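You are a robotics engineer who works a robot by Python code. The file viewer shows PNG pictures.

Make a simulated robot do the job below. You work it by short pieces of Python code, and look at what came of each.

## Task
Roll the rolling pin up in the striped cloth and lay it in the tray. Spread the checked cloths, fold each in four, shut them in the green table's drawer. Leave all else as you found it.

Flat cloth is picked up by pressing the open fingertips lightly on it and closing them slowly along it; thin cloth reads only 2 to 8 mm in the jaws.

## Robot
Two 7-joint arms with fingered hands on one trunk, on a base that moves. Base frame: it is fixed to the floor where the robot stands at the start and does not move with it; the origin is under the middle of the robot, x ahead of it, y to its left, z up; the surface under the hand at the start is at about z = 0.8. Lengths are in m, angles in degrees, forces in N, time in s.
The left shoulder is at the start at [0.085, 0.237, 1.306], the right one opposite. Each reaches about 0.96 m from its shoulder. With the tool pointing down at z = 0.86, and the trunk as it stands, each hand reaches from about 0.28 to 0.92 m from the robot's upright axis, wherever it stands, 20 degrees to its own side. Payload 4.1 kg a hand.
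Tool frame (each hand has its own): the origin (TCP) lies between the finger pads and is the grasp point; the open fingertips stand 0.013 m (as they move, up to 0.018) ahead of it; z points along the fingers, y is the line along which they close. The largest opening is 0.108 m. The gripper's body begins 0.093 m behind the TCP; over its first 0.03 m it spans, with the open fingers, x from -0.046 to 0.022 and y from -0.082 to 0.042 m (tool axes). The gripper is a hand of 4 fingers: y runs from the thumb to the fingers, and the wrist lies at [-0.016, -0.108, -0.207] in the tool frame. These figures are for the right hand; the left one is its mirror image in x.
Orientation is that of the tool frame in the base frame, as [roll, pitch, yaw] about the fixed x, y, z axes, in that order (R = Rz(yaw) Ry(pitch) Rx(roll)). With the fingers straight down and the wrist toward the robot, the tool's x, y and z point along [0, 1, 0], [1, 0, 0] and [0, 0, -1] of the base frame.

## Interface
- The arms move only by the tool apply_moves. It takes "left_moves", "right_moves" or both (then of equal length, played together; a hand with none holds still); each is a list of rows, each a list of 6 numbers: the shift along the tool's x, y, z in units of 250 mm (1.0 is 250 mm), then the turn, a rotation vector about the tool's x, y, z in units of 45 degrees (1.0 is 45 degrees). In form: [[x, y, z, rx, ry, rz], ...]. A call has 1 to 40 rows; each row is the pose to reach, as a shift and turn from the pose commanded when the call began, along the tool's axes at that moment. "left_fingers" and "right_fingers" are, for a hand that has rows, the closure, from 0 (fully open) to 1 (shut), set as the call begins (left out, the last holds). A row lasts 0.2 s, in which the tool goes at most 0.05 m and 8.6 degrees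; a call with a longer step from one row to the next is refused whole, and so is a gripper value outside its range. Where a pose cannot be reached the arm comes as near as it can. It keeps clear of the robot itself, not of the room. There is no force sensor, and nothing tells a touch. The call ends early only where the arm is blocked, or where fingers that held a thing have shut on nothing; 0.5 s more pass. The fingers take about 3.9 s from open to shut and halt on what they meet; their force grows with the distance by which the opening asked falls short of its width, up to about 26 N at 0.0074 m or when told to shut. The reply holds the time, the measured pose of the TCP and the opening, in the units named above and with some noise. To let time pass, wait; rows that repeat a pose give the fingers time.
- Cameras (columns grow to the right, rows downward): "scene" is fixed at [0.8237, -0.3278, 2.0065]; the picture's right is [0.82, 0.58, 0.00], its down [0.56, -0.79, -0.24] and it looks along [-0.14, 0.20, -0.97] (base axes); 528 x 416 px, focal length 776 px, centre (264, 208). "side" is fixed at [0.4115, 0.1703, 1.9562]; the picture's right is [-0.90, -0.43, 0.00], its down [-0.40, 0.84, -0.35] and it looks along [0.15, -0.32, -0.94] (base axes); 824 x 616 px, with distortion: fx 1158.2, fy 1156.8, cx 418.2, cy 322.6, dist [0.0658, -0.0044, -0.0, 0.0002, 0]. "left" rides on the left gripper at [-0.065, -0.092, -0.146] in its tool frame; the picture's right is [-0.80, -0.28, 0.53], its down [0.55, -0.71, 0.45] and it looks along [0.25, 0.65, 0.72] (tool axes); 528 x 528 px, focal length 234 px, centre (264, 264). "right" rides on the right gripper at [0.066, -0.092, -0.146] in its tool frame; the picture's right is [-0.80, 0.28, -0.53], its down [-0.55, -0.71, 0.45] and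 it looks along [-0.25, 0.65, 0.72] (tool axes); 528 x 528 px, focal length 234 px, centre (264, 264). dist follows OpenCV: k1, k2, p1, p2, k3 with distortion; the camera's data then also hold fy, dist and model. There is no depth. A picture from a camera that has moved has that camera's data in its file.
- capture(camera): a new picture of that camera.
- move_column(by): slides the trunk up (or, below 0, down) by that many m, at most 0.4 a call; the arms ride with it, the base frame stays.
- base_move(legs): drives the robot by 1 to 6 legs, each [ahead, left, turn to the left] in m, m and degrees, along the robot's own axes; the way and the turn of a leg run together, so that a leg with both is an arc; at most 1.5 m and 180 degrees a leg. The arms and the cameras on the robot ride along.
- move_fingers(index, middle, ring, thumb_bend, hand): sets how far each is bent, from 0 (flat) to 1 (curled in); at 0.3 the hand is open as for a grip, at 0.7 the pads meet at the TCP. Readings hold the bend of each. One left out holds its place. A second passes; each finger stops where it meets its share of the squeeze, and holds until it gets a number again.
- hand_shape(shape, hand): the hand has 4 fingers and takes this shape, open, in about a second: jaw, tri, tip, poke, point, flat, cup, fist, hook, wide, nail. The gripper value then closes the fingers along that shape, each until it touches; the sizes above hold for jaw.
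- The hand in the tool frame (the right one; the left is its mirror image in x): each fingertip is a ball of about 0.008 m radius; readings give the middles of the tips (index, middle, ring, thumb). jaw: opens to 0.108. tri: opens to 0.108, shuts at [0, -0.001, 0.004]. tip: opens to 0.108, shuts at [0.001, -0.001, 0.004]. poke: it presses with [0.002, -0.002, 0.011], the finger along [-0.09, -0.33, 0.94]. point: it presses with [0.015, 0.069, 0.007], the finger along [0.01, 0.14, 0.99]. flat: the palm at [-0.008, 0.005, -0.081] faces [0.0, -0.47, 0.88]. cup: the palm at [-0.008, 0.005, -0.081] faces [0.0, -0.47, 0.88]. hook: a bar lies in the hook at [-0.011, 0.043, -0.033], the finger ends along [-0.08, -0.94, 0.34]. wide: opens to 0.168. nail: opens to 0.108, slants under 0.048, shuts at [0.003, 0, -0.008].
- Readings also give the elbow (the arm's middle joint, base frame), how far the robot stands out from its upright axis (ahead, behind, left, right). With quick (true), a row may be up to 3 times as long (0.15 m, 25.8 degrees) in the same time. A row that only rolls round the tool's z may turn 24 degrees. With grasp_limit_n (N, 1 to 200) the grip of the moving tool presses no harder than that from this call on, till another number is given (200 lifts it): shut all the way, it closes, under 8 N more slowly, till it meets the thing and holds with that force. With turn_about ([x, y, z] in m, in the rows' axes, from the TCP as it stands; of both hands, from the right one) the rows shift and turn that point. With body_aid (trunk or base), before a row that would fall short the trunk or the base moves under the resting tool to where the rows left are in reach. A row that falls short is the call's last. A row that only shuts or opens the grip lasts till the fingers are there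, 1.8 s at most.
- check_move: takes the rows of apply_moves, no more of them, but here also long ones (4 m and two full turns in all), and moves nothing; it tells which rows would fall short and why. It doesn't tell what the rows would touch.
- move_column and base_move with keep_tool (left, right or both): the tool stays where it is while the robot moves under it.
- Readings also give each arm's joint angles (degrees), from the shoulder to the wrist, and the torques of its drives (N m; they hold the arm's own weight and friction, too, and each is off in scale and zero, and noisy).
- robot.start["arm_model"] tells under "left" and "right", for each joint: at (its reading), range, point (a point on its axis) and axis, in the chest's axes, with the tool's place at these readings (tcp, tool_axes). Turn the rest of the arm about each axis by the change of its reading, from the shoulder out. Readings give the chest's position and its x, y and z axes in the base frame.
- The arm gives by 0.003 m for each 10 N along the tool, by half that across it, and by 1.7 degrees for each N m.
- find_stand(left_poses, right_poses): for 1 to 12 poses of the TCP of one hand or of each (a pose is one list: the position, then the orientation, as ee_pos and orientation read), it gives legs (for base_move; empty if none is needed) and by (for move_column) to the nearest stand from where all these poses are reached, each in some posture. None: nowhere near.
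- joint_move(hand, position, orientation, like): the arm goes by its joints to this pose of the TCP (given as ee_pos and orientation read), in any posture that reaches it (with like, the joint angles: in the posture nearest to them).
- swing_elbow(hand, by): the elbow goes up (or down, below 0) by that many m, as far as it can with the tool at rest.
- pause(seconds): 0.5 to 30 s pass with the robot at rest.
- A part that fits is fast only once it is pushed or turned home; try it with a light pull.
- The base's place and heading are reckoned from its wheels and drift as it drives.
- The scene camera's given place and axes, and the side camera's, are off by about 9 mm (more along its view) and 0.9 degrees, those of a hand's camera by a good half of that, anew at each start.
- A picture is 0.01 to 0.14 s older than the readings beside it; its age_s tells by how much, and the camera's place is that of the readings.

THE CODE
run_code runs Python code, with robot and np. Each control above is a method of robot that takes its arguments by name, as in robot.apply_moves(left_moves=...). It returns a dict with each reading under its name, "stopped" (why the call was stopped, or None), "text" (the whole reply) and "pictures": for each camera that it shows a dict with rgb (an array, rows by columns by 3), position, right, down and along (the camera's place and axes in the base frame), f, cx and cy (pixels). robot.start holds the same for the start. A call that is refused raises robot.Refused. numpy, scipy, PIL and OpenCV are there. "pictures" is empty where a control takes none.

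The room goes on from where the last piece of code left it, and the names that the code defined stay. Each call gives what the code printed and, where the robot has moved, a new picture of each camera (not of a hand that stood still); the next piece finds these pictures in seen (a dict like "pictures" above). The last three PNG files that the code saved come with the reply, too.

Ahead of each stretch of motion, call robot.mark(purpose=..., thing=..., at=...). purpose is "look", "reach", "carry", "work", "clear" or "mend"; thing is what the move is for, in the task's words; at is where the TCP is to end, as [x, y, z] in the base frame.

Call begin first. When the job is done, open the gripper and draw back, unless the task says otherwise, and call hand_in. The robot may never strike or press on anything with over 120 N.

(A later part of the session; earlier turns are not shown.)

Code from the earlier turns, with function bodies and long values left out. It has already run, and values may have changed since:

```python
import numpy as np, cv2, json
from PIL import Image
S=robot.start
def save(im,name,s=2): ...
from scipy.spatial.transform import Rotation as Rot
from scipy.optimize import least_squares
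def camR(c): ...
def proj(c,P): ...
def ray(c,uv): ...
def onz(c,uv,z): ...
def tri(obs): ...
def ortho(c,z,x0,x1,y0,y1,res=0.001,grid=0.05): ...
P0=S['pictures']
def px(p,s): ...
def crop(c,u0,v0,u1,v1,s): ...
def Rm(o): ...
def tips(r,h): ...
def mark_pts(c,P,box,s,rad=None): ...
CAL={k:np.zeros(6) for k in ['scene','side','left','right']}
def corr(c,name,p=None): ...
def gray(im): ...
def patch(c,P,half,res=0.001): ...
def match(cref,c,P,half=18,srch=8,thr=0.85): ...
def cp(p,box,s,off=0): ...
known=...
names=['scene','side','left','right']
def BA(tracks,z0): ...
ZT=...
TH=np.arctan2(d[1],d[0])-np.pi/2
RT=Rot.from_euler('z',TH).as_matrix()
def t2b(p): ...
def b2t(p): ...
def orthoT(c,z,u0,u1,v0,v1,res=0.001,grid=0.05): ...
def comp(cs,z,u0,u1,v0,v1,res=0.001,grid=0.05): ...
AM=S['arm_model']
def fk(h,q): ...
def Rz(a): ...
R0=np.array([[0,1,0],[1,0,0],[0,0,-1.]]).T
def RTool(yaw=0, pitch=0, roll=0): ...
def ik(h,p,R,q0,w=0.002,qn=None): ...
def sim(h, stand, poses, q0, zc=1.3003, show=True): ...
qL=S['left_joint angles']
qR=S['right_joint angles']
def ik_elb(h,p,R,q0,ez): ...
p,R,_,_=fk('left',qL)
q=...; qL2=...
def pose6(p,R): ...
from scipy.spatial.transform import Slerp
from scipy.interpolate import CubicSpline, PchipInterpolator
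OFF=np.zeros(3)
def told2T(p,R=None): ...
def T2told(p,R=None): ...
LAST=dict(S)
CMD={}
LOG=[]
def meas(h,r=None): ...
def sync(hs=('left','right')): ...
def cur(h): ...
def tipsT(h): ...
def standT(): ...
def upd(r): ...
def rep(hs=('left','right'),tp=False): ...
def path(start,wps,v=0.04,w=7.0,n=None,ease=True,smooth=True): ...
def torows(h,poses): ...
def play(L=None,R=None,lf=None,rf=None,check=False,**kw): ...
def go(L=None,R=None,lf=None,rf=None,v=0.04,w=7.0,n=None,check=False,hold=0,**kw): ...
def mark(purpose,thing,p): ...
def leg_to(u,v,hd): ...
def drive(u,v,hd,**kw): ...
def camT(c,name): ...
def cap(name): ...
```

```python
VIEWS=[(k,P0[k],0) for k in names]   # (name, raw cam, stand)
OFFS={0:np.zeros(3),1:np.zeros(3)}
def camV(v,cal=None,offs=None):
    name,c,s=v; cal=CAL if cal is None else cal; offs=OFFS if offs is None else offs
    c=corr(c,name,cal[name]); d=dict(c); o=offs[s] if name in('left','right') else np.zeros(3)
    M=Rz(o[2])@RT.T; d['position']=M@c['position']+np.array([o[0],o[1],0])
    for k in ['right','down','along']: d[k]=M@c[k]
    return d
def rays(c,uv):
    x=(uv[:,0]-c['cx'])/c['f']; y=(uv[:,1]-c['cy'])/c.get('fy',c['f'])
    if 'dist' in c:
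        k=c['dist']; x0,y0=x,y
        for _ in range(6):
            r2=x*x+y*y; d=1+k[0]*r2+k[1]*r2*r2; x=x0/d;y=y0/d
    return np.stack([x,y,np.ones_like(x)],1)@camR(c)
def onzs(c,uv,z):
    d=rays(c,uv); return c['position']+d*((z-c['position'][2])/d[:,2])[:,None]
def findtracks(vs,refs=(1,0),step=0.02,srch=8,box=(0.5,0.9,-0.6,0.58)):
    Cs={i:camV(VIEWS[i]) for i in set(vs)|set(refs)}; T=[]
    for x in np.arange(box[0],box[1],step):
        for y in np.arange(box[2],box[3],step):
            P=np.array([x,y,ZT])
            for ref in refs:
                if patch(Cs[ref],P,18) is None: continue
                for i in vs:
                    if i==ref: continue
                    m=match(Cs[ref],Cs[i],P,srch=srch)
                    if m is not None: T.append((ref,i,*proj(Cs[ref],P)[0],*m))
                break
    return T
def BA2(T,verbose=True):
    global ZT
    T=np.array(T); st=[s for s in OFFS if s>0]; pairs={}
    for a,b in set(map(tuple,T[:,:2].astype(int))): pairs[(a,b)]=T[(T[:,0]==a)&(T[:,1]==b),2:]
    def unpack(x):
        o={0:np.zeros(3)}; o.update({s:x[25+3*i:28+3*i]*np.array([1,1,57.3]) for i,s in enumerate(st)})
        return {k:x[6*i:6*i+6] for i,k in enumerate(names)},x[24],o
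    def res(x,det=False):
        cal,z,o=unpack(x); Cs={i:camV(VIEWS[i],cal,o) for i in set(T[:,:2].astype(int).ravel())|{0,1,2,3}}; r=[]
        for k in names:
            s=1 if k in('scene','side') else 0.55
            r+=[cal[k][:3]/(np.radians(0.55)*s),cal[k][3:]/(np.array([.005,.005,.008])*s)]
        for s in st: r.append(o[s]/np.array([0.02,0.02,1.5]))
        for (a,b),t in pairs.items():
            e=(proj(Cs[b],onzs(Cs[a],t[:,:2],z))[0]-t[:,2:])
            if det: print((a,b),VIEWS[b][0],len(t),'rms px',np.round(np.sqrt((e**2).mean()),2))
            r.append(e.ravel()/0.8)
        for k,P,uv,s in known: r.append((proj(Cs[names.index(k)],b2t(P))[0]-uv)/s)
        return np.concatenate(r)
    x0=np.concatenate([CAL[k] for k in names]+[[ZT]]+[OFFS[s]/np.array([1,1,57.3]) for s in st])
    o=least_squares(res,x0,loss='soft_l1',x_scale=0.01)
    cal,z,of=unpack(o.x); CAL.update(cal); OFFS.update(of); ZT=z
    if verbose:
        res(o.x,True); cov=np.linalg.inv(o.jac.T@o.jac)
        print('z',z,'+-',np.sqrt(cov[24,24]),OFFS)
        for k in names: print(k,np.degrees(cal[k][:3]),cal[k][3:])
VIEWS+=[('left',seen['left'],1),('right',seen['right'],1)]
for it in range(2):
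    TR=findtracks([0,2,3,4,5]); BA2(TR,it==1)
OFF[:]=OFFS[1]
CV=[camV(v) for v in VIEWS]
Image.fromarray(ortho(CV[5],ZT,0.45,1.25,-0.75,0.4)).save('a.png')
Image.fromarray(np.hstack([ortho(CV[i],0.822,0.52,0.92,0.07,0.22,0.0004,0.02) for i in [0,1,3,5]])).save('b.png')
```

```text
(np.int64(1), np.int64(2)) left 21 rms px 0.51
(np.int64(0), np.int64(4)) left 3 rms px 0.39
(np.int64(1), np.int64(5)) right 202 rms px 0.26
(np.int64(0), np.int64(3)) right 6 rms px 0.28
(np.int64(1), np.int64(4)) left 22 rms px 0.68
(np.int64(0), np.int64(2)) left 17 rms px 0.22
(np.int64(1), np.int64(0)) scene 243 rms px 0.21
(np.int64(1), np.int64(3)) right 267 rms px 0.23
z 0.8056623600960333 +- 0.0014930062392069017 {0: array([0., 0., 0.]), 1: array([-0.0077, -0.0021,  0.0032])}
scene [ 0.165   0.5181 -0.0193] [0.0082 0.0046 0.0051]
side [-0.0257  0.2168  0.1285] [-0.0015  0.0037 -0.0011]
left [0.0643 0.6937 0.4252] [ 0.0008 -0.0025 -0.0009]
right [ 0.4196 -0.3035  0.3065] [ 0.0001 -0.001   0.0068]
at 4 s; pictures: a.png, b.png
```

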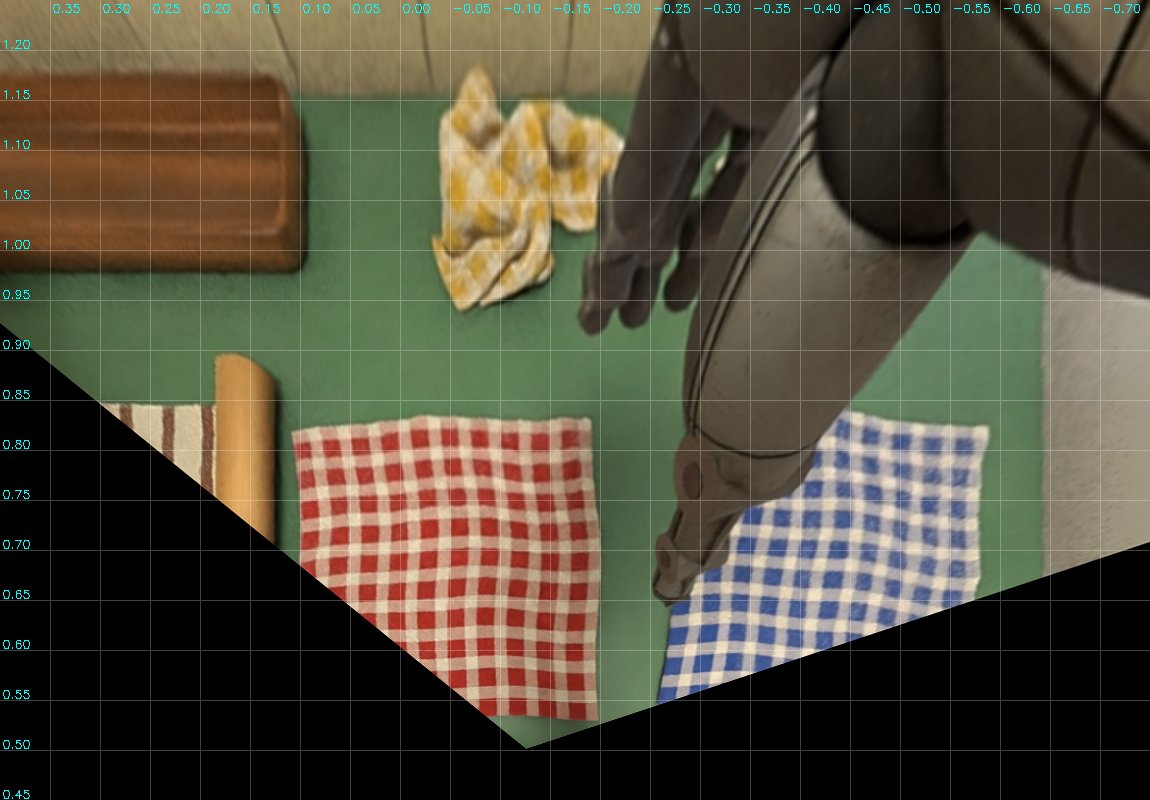

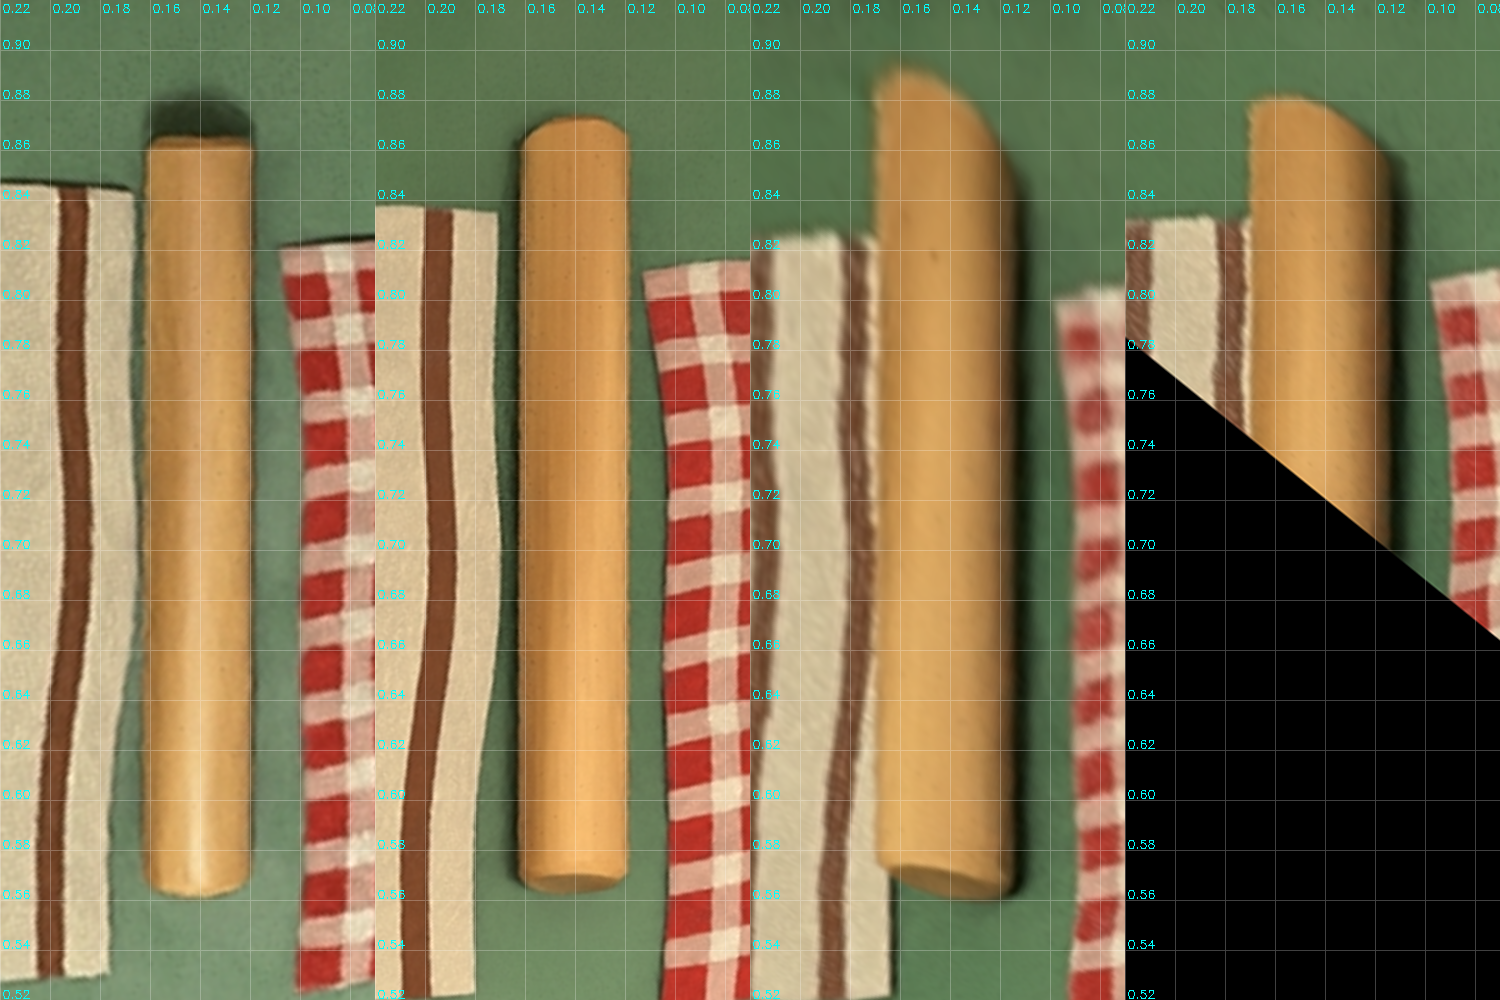

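```python
FT={'left':[], 'right':[]}
def ftlog():
    for h in FT: FT[h].append((LAST[h+'_shape'],LAST[h+'_finger_gap'],LAST[h+'_bend'],LAST[h+'_fingertips']))
ftlog()
mark('reach','rolling pin',(0.711,0.141,0.827))
go(L=[((0.711,0.141,0.885),RTool(-90))],lf=0.28,w=7.5); rep(('left',),True); ftlog()
```

```text
t 7.6 stand [0.194 0.101 8.041] chest z 1.3004
left p [0.7101 0.141  0.8843] err mm [-0.9 -0.  -0.7] deg [0.1 0.  0.1] gap 0.0787 bend [0.41, 0.41, 0.41, 0.41] elb [0.48  0.483 1.037]
   q [38.7, 23.6, -48.8, 105.1, 65.7, -75.0, -31.3] tq [19.98, 3.46, 7.03, 6.28, -0.61, 0.86, 0.14]
   tips [[-0.009, 0.0478, 0.0041], [0.009, 0.0459, 0.0041], [0.0272, 0.0466, -0.0004], [0.0047, -0.0453, 0.0025]] z [0.8801 0.8801 0.8846 0.8819]
at 8 s; pictures: scene, left, side
```

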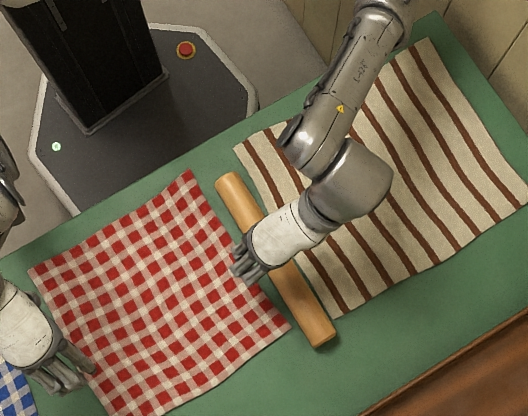

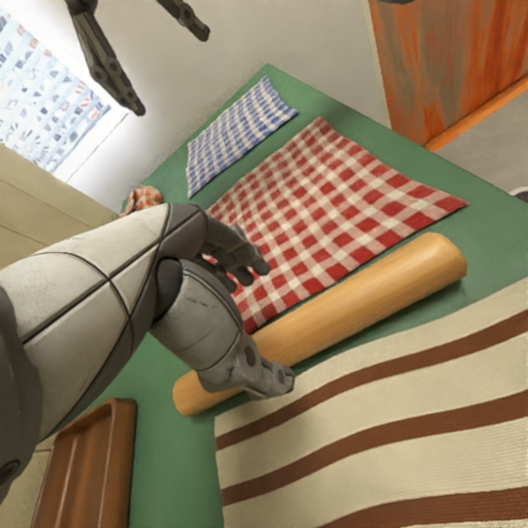

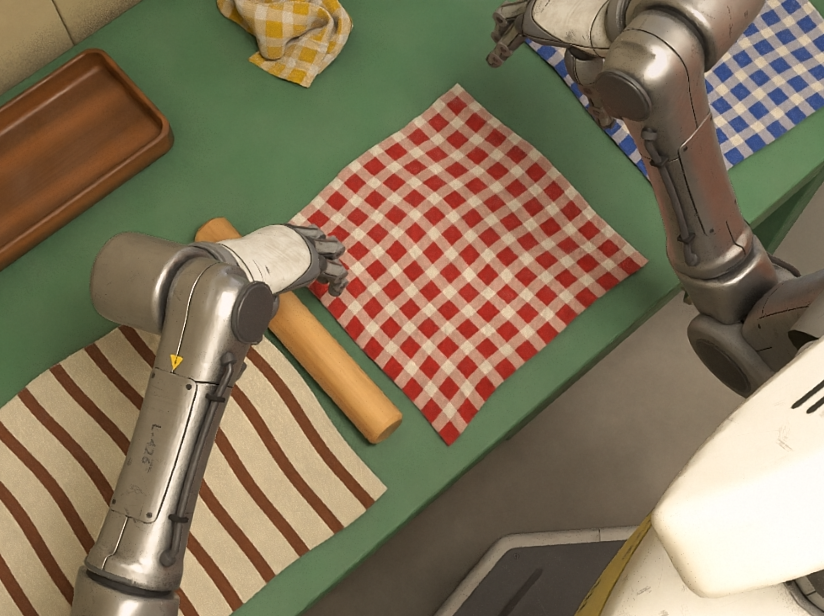

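```python
VIEWS+=[('left',seen['left'],1)]
for it in range(2):
    TR=findtracks([0,2,3,4,5,6]); BA2(TR,it==1)
OFF[:]=OFFS[1]
def simlocal(h,q0,poses,W=np.ones(7),stand=None,show=1,zc=None):
    stand=standT() if stand is None else stand; zc=LAST['chest position'][2] if zc is None else zc
    Rs=Rz(stand[2]); o=np.array([stand[0],stand[1],zc]); q=np.array(q0,float); lo,hi=np.array(AM[h]['range']).T; out=[]
    for i,(p,R) in enumerate(poses):
        pt=Rs.T@(np.array(p)-o); Rt=Rs.T@R
        for _ in range(6):
            pp,RR,pts,ax=fk(h,q); e=np.concatenate([pt-pp,Rot.from_matrix(Rt@RR.T).as_rotvec()])
            J=np.vstack([np.cross(ax,pp-pts).T,ax.T]); Wi=np.diag(1/W)
            q=np.clip(q+np.degrees(Wi@J.T@np.linalg.solve(J@Wi@J.T+1e-5*np.eye(6),e)),lo,hi)
        pp,RR,pts,ax=fk(h,q); E=pts[3]@Rs.T+o; out.append((q.copy(),E))
        if show and (i%show==0 or i==len(poses)-1): print(i,np.round(p,3),'err %.3f'%np.linalg.norm(pp-pt),np.round(q).astype(int),'elb',np.round(E,3))
    return out
o=simlocal('left',[33.3,19.5,-29.9,105.1,11.4,-92.6,41.7],path(((0.834,0.3355,0.969),RTool(8)),[((0.711,0.141,0.885),RTool(-90))]),show=5)
o=simlocal('left',LAST['left_joint angles'],path(cur('left'),[((0.711,0.141,0.827),RTool(-90)),((0.70,0.16,0.88),RTool(-85)),((0.63,0.363,0.86),RTool(0)),((0.55,0.46,0.82),RTool(0)),((0.68,0.46,0.86),RTool(0))]),show=3)
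save(crop(seen['left'],100,160,200,240,1),'a.png',8)
Image.fromarray(ortho(camV(VIEWS[6]),ZT,0.45,1.25,-0.75,0.4)).save('b.png')
```

```text
(np.int64(1), np.int64(2)) left 20 rms px 0.58
(np.int64(0), np.int64(4)) left 2 rms px 0.4
(np.int64(1), np.int64(5)) right 201 rms px 0.25
(np.int64(0), np.int64(3)) right 5 rms px 0.32
(np.int64(1), np.int64(4)) left 23 rms px 0.73
(np.int64(0), np.int64(2)) left 14 rms px 0.33
(np.int64(1), np.int64(0)) scene 250 rms px 0.21
(np.int64(1), np.int64(6)) left 194 rms px 0.32
(np.int64(1), np.int64(3)) right 272 rms px 0.23
z 0.8037548196592605 +- 0.0009036778289910762 {0: array([0., 0., 0.]), 1: array([-0.007 , -0.0019, -0.0053])}
scene [0.1814 0.4155 0.0197] [0.007  0.0053 0.0024]
side [-0.0504  0.2391  0.1439] [-0.0018  0.0041 -0.003 ]
left [-0.0152  0.9344  0.3745] [ 0.0014 -0.0022 -0.0011]
right [ 0.4162 -0.2954  0.3257] [ 0.0003 -0.0005  0.0077]
0 [0.829 0.328 0.966] err 0.000 [ 33  20 -31 106  13 -91  40] elb [0.455 0.472 1.01 ]
5 [0.788 0.262 0.937] err 0.000 [ 30  24 -36 112  30 -81  17] elb [0.437 0.496 1.008]
10 [0.746 0.196 0.909] err 0.000 [ 33  26 -42 110  50 -75  -8] elb [0.451 0.504 1.023]
15 [0.711 0.141 0.885] err 0.000 [ 39  23 -49 105  66 -75 -31] elb [0.483 0.484 1.038]
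0 [0.712 0.141 0.864] err 0.000 [ 38  23 -50 103  65 -73 -34] elb [0.477 0.481 1.031]
3 [0.697 0.167 0.88 ] err 0.000 [ 34  26 -48 111  60 -74 -24] elb [0.451 0.506 1.023]
6 [0.682 0.208 0.879] err 0.000 [ 24  29 -45 119  45 -73  -6] elb [0.393 0.525 0.998]
9 [0.67  0.252 0.875] err 0.000 [ 16  29 -41 124  29 -76   9] elb [0.337 0.525 0.976]
12 [0.655 0.301 0.869] err 0.000 [  8  27 -37 127  15 -79  21] elb [0.284 0.514 0.958]
15 [0.632 0.359 0.861] err 0.000 [  0  25 -32 129   3 -81  32] elb [0.232 0.498 0.946]
18 [0.565 0.444 0.828] err 0.000 [-14  35 -24 131   8 -68  29] elb [0.132 0.541 0.982]
21 [0.638 0.46  0.846] err 0.000 [ -3  35 -22 124  15 -71  29] elb [0.209 0.559 0.98 ]
23 [0.68 0.46 0.86] err 0.000 [  4  35 -23 121  17 -74  29] elb [0.254 0.56  0.981]
at 8 s; pictures: a.png, b.png
```

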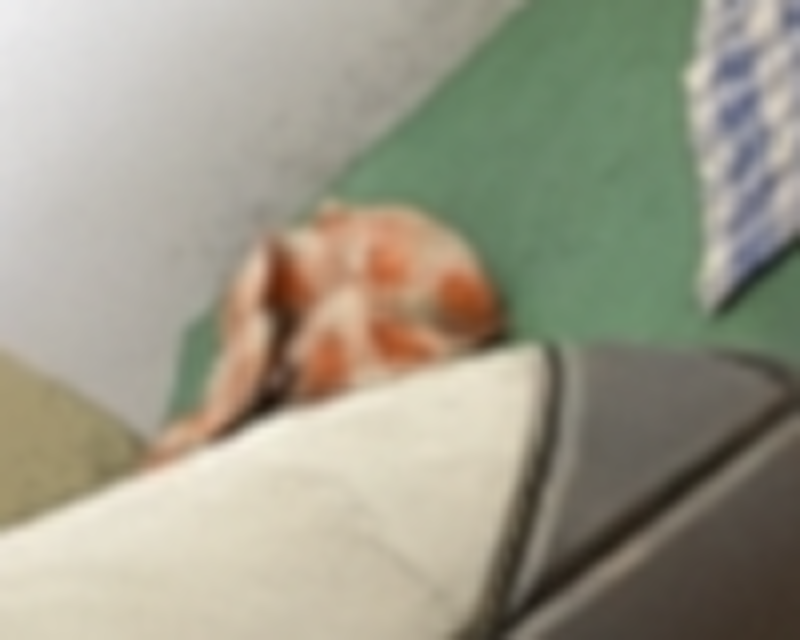

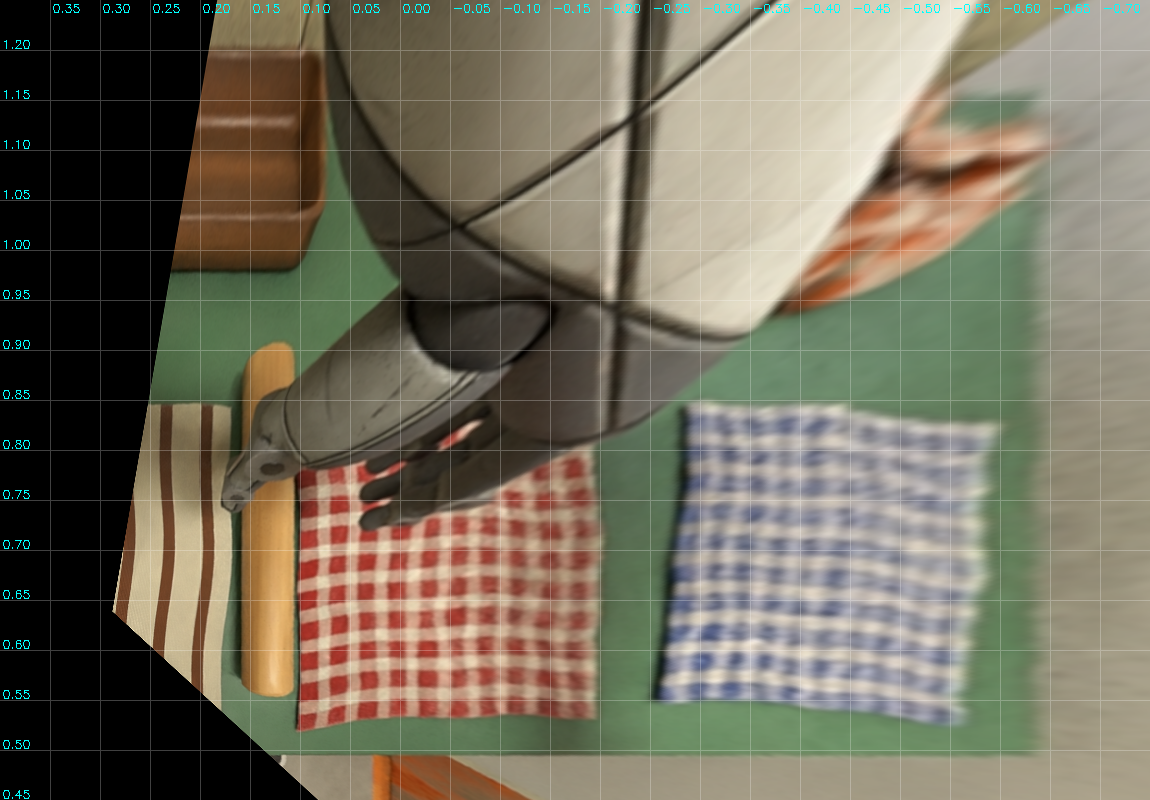

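```python
mark('reach','rolling pin',(0.711,0.141,0.824))
upd(robot.swing_elbow(hand='left',by=-0.06))
go(L=[((0.7115,0.141,0.824),RTool(-90))],v=0.025); rep(('left',))
play(L=[cur('left')],lf=1.0); rep(('left',),True); ftlog()
o=simlocal('left',LAST['left_joint angles'],path(cur('left'),[((0.70,0.16,0.88),RTool(-85)),((0.648,0.357,0.86),RTool(0)),((0.55,0.46,0.82),RTool(0)),((0.68,0.46,0.86),RTool(0))]),show=3)
```

```text
t 9.9 stand [0.195 0.101 8.032] chest z 1.2999
left p [0.7104 0.1408 0.8236] err mm [-1.1 -0.2 -0.4] deg [0.1 0.1 0.1] gap 0.0787 bend [0.41, 0.41, 0.41, 0.41] elb [0.433 0.421 0.979]
   q [28.5, 12.5, -38.9, 97.1, 55.4, -82.2, -44.1] tq [18.47, -1.19, 5.17, 7.81, -0.25, 0.66, 0.12]
t 12.4 stand [0.195 0.101 8.032] chest z 1.2999
left p [0.7112 0.1406 0.8239] err mm [-0.3 -0.4 -0.1] deg [0.1 0.  0.1] gap 0.0324 bend [0.58, 0.58, 0.58, 0.55] elb [0.433 0.421 0.979]
   q [28.6, 12.5, -38.8, 97.0, 55.4, -82.2, -44.2] tq [18.91, -0.89, 3.97, 7.08, -0.44, 0.56, 0.12]
   tips [[-0.0096, 0.0233, 0.0044], [0.0101, 0.0245, 0.0042], [0.0273, 0.0236, -0.0001], [0.0022, -0.0289, 0.0035]] z [0.8195 0.8197 0.824  0.8205]
0 [0.708 0.146 0.844] err 0.000 [ 28  13 -38 101  55 -84 -41] elb [0.434 0.427 0.98 ]
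3 [0.691 0.186 0.88 ] err 0.000 [ 22  16 -34 114  47 -86 -25] elb [0.393 0.447 0.964]
6 [0.682 0.226 0.877] err 0.000 [ 14  16 -31 120  33 -85 -12] elb [0.342 0.446 0.945]
9 [0.673 0.271 0.872] err 0.000 [  7  14 -28 123  19 -85   0] elb [0.298 0.432 0.931]
12 [0.66  0.323 0.865] err 0.000 [  1  11 -24 125   5 -85  10] elb [0.258 0.412 0.922]
15 [0.619 0.394 0.848] err 0.000 [ -7  13 -18 128   3 -81  13] elb [0.2   0.42  0.923]
18 [0.565 0.46  0.824] err 0.000 [-16  20 -11 130  11 -73   9] elb [0.13  0.455 0.944]
21 [0.667 0.46  0.856] err 0.000 [  0  19 -11 121  13 -80  12] elb [0.244 0.472 0.936]
22 [0.68 0.46 0.86] err 0.000 [  2  19 -11 120  14 -80  12] elb [0.258 0.473 0.937]
at 12 s; pictures: scene, left, side
```

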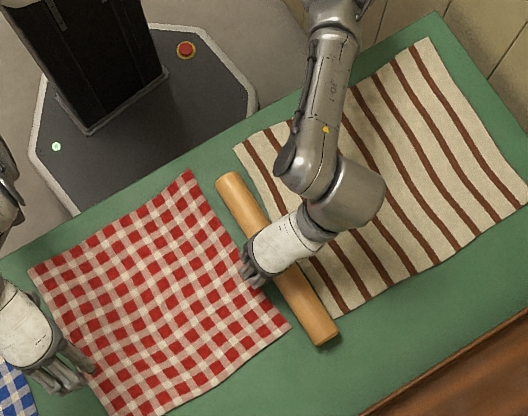

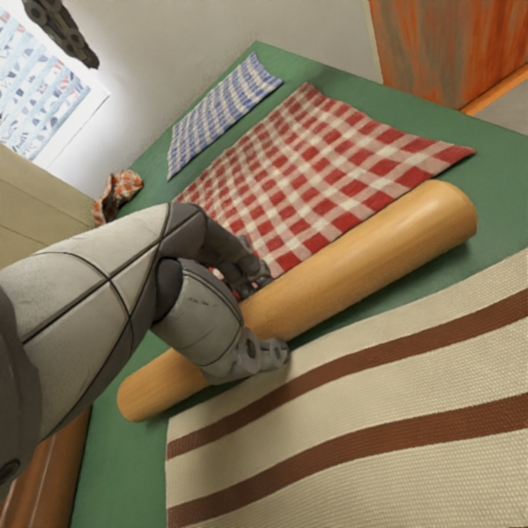

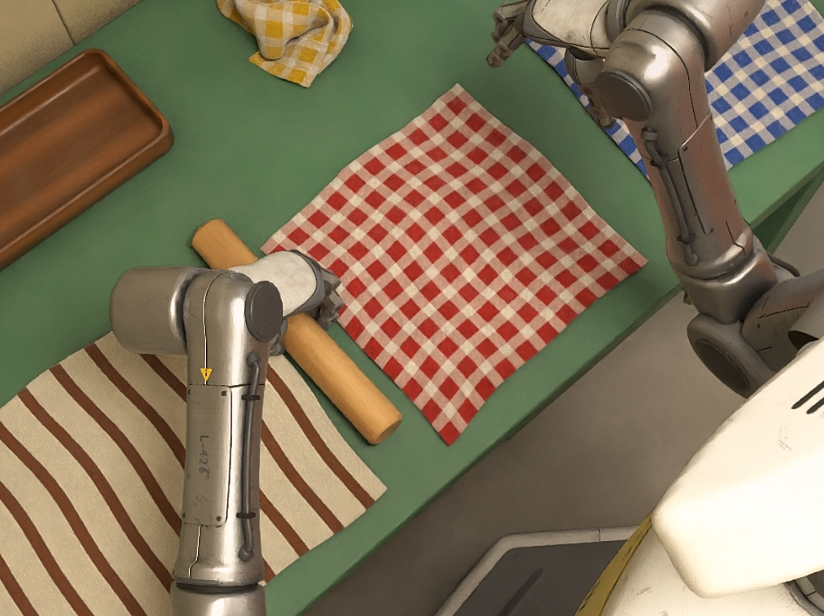

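```python
mark('carry','rolling pin',(0.650,0.357,0.828))
go(L=[((0.708,0.146,0.862),RTool(-89)),((0.68,0.25,0.875),RTool(-45)),((0.650,0.357,0.842),RTool(-0.5))],w=6.5); rep(('left',),True)
def both(z,u0,u1,v0,v1,res=0.0006,grid=0.02,name='a.png',cams=('scene','side'),vert=False):
    global CS
    CS={k:cap(k) for k in cams}
    ims=[ortho(CS[k],z,u0,u1,v0,v1,res,grid) for k in cams]
    Image.fromarray((np.vstack if vert else np.hstack)(ims)).save(name)
both(0.84,0.5,0.9,0.14,0.6)
```

```text
t 16.3 stand [0.195 0.101 8.032] chest z 1.3005
left p [0.6492 0.3573 0.8409] err mm [-0.8  0.3 -1.1] deg [-0.2  0.3  0.1] gap 0.032 bend [0.58, 0.58, 0.58, 0.55] elb [0.23  0.411 0.921]
   q [-2.6, 11.5, -22.8, 122.9, -0.7, -80.6, 17.6] tq [10.25, 0.46, 1.44, 9.77, -1.38, 1.1, 0.1]
   tips [[-0.0096, 0.0233, 0.0044], [0.0101, 0.0245, 0.0042], [0.0273, 0.0236, -0.0001], [0.0022, -0.0289, 0.0035]] z [0.8364 0.8365 0.8408 0.8375]
at 16 s; pictures: scene, left, side, a.png
```

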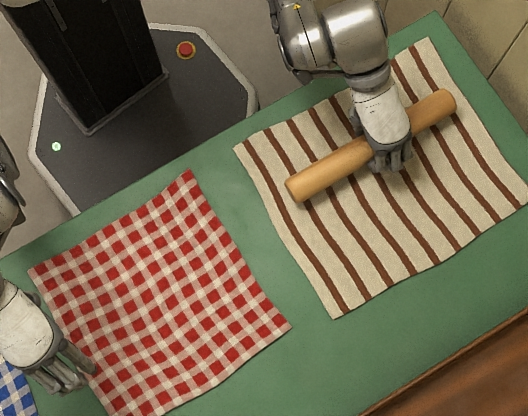

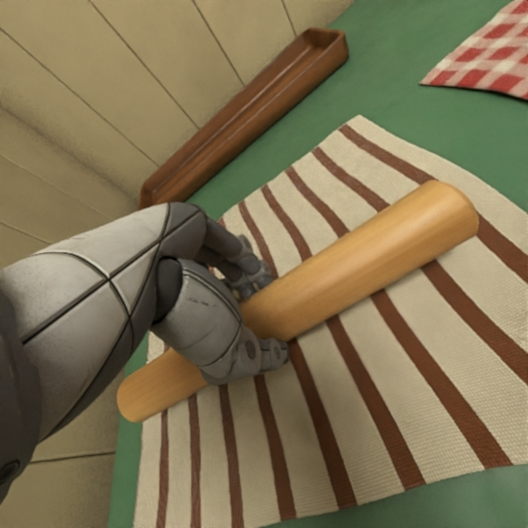

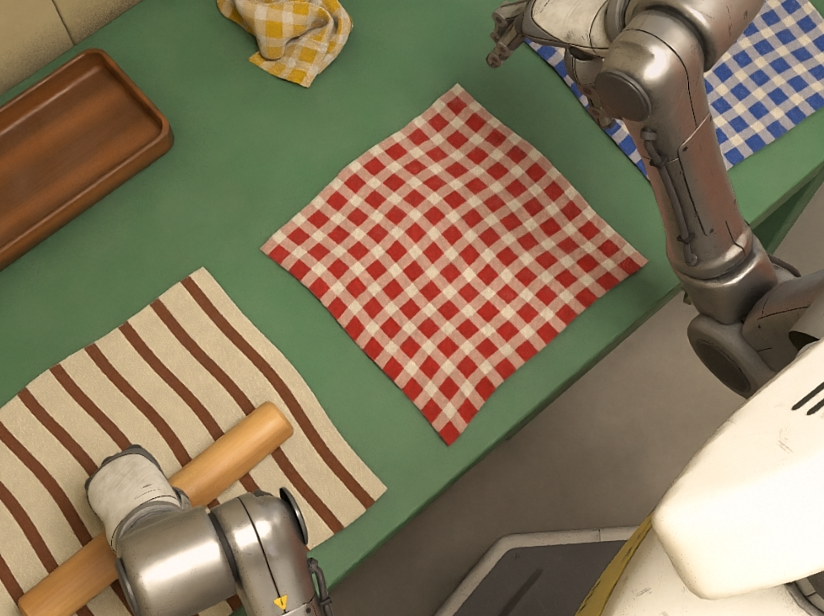

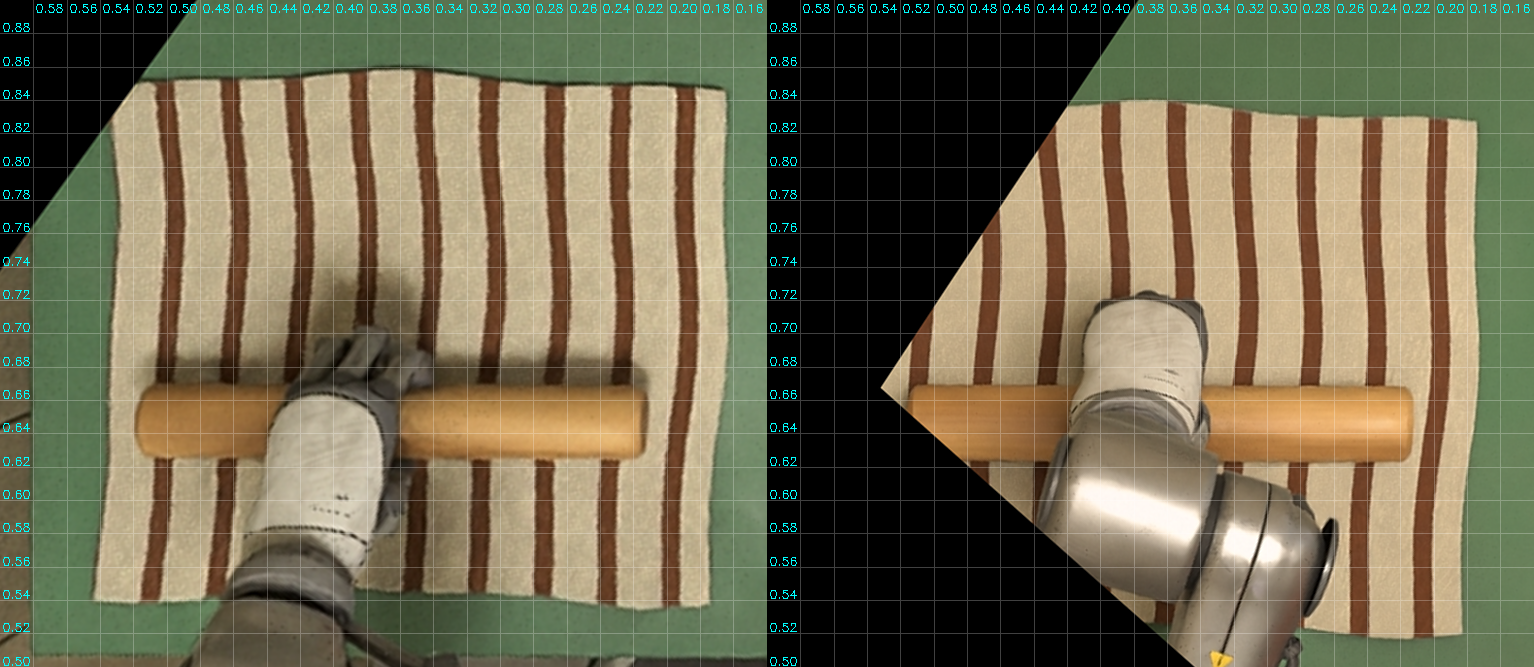

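```python
go(L=[((0.650,0.357,0.8275),RTool(-0.5))],v=0.008); rep(('left',),True)
mark('clear','rolling pin',(0.645,0.36,0.89))
play(L=[cur('left')],lf=0.3); rep(('left',),True); ftlog()
both(0.825,0.5,0.9,0.14,0.6)
```

```text
t 17.6 stand [0.195 0.101 8.032] chest z 1.3007
left p [0.649  0.3569 0.8269] err mm [-1.  -0.1 -0.6] deg [-0.1  0.3  0. ] gap 0.032 bend [0.58, 0.58, 0.58, 0.55] elb [0.225 0.421 0.923]
   q [-3.0, 13.2, -24.4, 121.1, -0.7, -77.8, 19.6] tq [9.93, 0.9, 2.35, 10.36, -1.45, 1.18, 0.1]
   tips [[-0.0096, 0.0233, 0.0044], [0.0101, 0.0245, 0.0042], [0.0273, 0.0236, -0.0001], [0.0022, -0.0289, 0.0035]] z [0.8224 0.8226 0.8268 0.8235]
t 19.4 stand [0.195 0.101 8.032] chest z 1.3007
left p [0.6496 0.3569 0.8272] err mm [-0.4 -0.1 -0.3] deg [-0.1  0.2  0. ] gap 0.0743 bend [0.42, 0.42, 0.42, 0.43] elb [0.225 0.421 0.923]
   q [-2.9, 13.2, -24.3, 121.1, -0.7, -77.8, 19.6] tq [8.75, 1.45, 2.65, 8.36, -1.09, 0.83, 0.15]
   tips [[-0.0088, 0.0448, 0.0056], [0.0087, 0.0447, 0.0042], [0.027, 0.0461, 0.001], [0.0051, -0.0459, 0.0032]] z [0.8215 0.8228 0.826  0.8242]
at 19 s; pictures: scene, left, side, a.png
```

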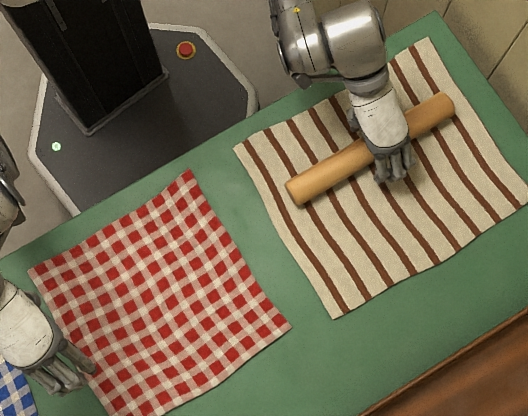

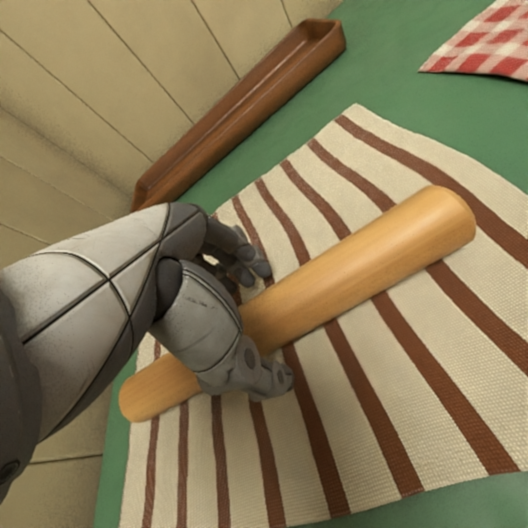

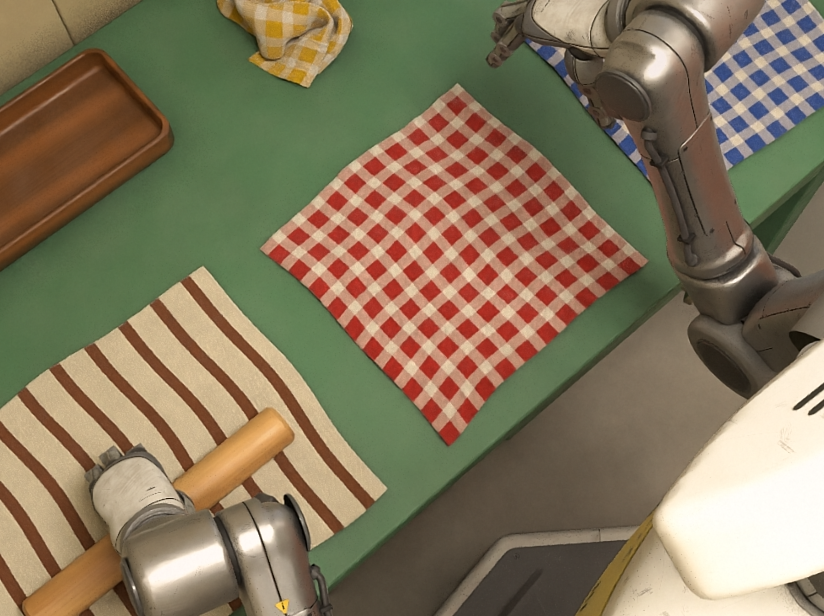

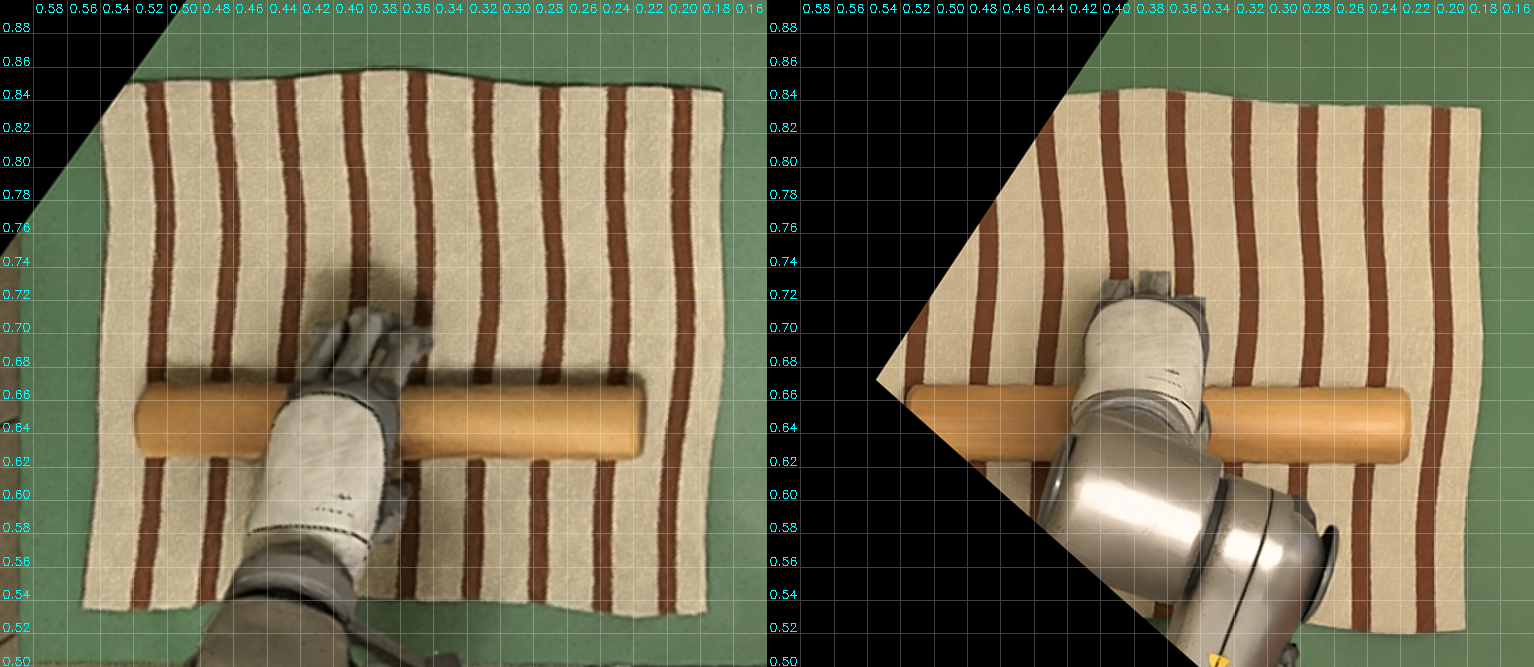

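```python
Lw=[((0.648,0.36,0.875),RTool()),((0.60,0.43,0.88),RTool()),((0.561,0.475,0.835),RTool())]
Rw=[((0.62,0.0,0.92),RTool(6)),((0.565,0.20,0.88),RTool(2)),((0.556,0.255,0.835),RTool())]
go(L=Lw,R=Rw,check=True)
o=simlocal('right',LAST['right_joint angles'],path(cur('right'),Rw+[((0.556,0.255,0.813),RTool()),((0.69,0.255,0.87),RTool())]),show=3)
```

```text
every row is in reach
left fingertips at the last pose, as now bent (base frame): [[0.747, 0.19, 0.829], [0.754, 0.206, 0.83], [0.762, 0.222, 0.833], [0.669, 0.238, 0.831]]
right fingertips at the last pose, as now bent (base frame): [[0.678, 0.0, 0.831], [0.672, -0.018, 0.831], [0.665, -0.035, 0.835], [0.56, 0.033, 0.832]]
0 [ 0.676 -0.151  0.988] err 0.001 [   6    6    5  144    7 -113    3] elb [ 0.371 -0.155  0.924]
3 [ 0.638 -0.053  0.938] err 0.000 [  -6   -4  -16  142  -14 -101    6] elb [ 0.284 -0.089  0.918]
6 [0.603 0.055 0.908] err 0.000 [-14 -13 -35 133 -33 -91  15] elb [ 0.222 -0.033  0.934]
9 [0.572 0.167 0.89 ] err 0.000 [-19 -19 -49 118 -47 -84  29] elb [0.193 0.012 0.956]
12 [0.556 0.255 0.828] err 0.000 [-19 -23 -52  97 -55 -76  47] elb [0.194 0.035 0.966]
15 [0.652 0.255 0.846] err 0.008 [ -2 -23 -42  93 -45 -80  44] elb [0.288 0.043 0.955]
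17 [0.69  0.255 0.87 ] err 0.003 [  7 -23 -38  92 -41 -84  43] elb [0.332 0.049 0.96 ]
at 19 s; pictures: scene, side
```

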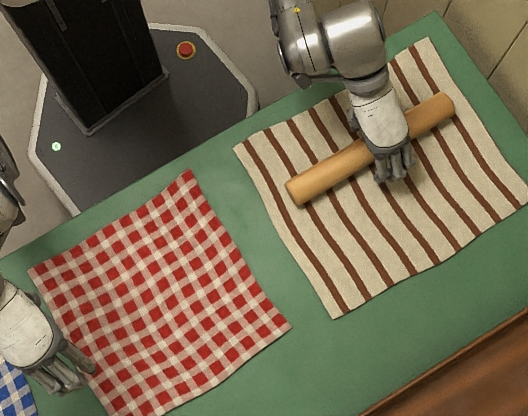

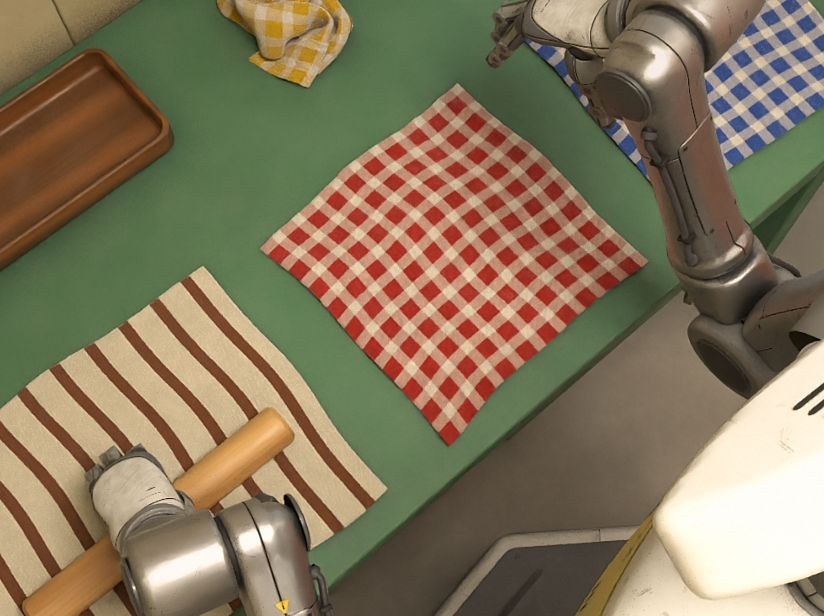

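```python
mark('reach','striped cloth',(0.561,0.475,0.813))
Lw=[((0.648,0.358,0.885),RTool()),((0.60,0.43,0.89),RTool()),((0.563,0.472,0.86),RTool()),((0.561,0.475,0.828),RTool())]
Rw=[((0.62,0.0,0.92),RTool(6)),((0.565,0.20,0.88),RTool(2)),((0.556,0.255,0.828),RTool())]
pl=path(cur('left'),Lw,v=0.028); pr=path(cur('right'),Rw,v=0.042); n=max(len(pl),len(pr)); print(len(pl),len(pr))
play(L=pl,R=pr,lf=0.66,rf=0.66); rep(tp=True); ftlog()
```

```text
11 14
t 23.3 stand [0.195 0.101 8.032] chest z 1.3005
left p [0.5597 0.4755 0.8275] err mm [-1.3  0.5 -0.5] deg [-0.2  0.1  0.1] gap 0.0354 bend [0.56, 0.57, 0.56, 0.57] elb [0.122 0.472 0.952]
   q [-16.8, 22.5, -9.5, 130.3, 14.0, -71.9, 10.0] tq [3.51, 6.27, 3.28, 8.19, -1.06, 0.85, 0.16]
   tips [[-0.0084, 0.0256, 0.0038], [0.0089, 0.0255, 0.0046], [0.0272, 0.0266, 0.0014], [0.0016, -0.0257, 0.0025]] z [0.8237 0.8228 0.826  0.825 ]
right p [0.5561 0.2555 0.8273] err mm [ 0.1  0.5 -0.7] deg [ 0.   0.  -0.1] gap 0.0361 bend [0.56, 0.57, 0.56, 0.57] elb [ 0.384 -0.074  0.929]
   q [13.5, -1.1, -73.7, 102.9, -25.4, -102.8, 79.1] tq [5.0, -7.14, 2.02, 6.04, -2.12, 0.26, -0.08]
   tips [[0.008, 0.0253, 0.0045], [-0.0101, 0.0254, 0.0039], [-0.0266, 0.027, -0.0004], [-0.0014, -0.027, 0.0031]] z [0.8228 0.8234 0.8277 0.8242]
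at 23 s; pictures: scene, right, left, side
```

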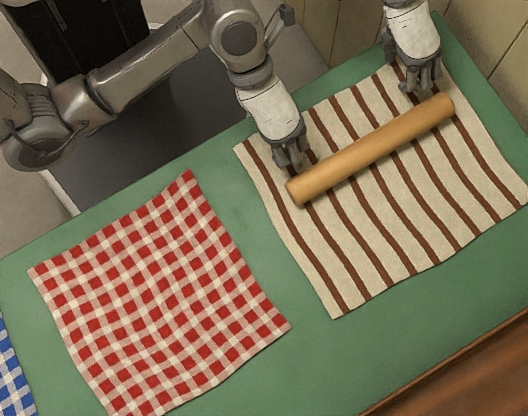

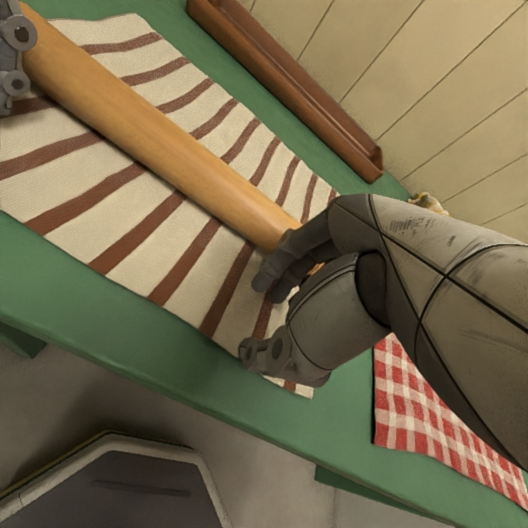

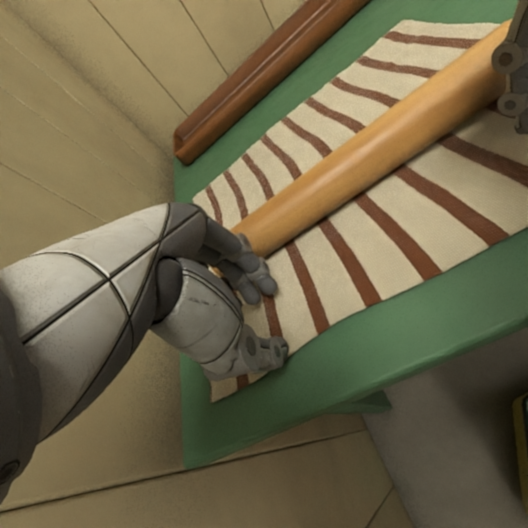

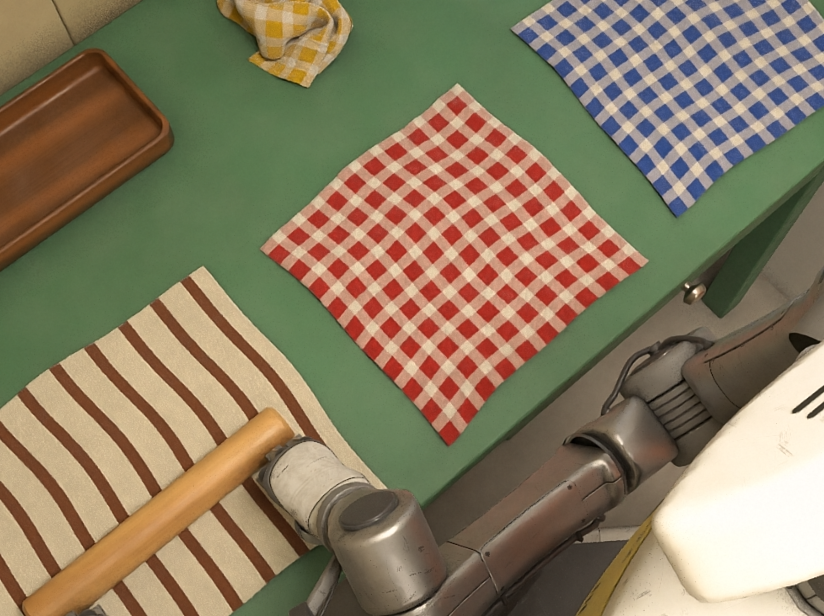

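```python
def draw_tips(im,h,u1,v1,res,col=(0,255,255)):
    for p in tipsT(h): cv2.circle(im,(int(round((v1-p[1])/res)),int(round((u1-p[0])/res))),int(0.008/res),col,1)
    return im
ims=[]
for h,vc in [('left',0.45),('right',0.28)]:
    c=camT(seen[h],h); im=ortho(c,ZT,0.47,0.66,vc-0.12,vc+0.12,0.0003,0.02); draw_tips(im,h,0.66,vc+0.12,0.0003); ims.append(im)
ims2=[]
for h,vc in [('left',0.45),('right',0.28)]:
    im=ortho(camV(VIEWS[0]),ZT,0.47,0.66,vc-0.12,vc+0.12,0.0003,0.02); draw_tips(im,h,0.66,vc+0.12,0.0003); ims2.append(im)
Image.fromarray(np.vstack([np.hstack(ims),np.hstack(ims2)])).save('a.png')
Image.fromarray(np.hstack([mark_pts(camT(seen['left'],'left'),tipsT('left'),(190,220,330,400),5),mark_pts(camT(seen['right'],'right'),tipsT('right'),(200,220,340,400),5)])).save('b.png')
```

```text
at 23 s; pictures: a.png, b.png
```

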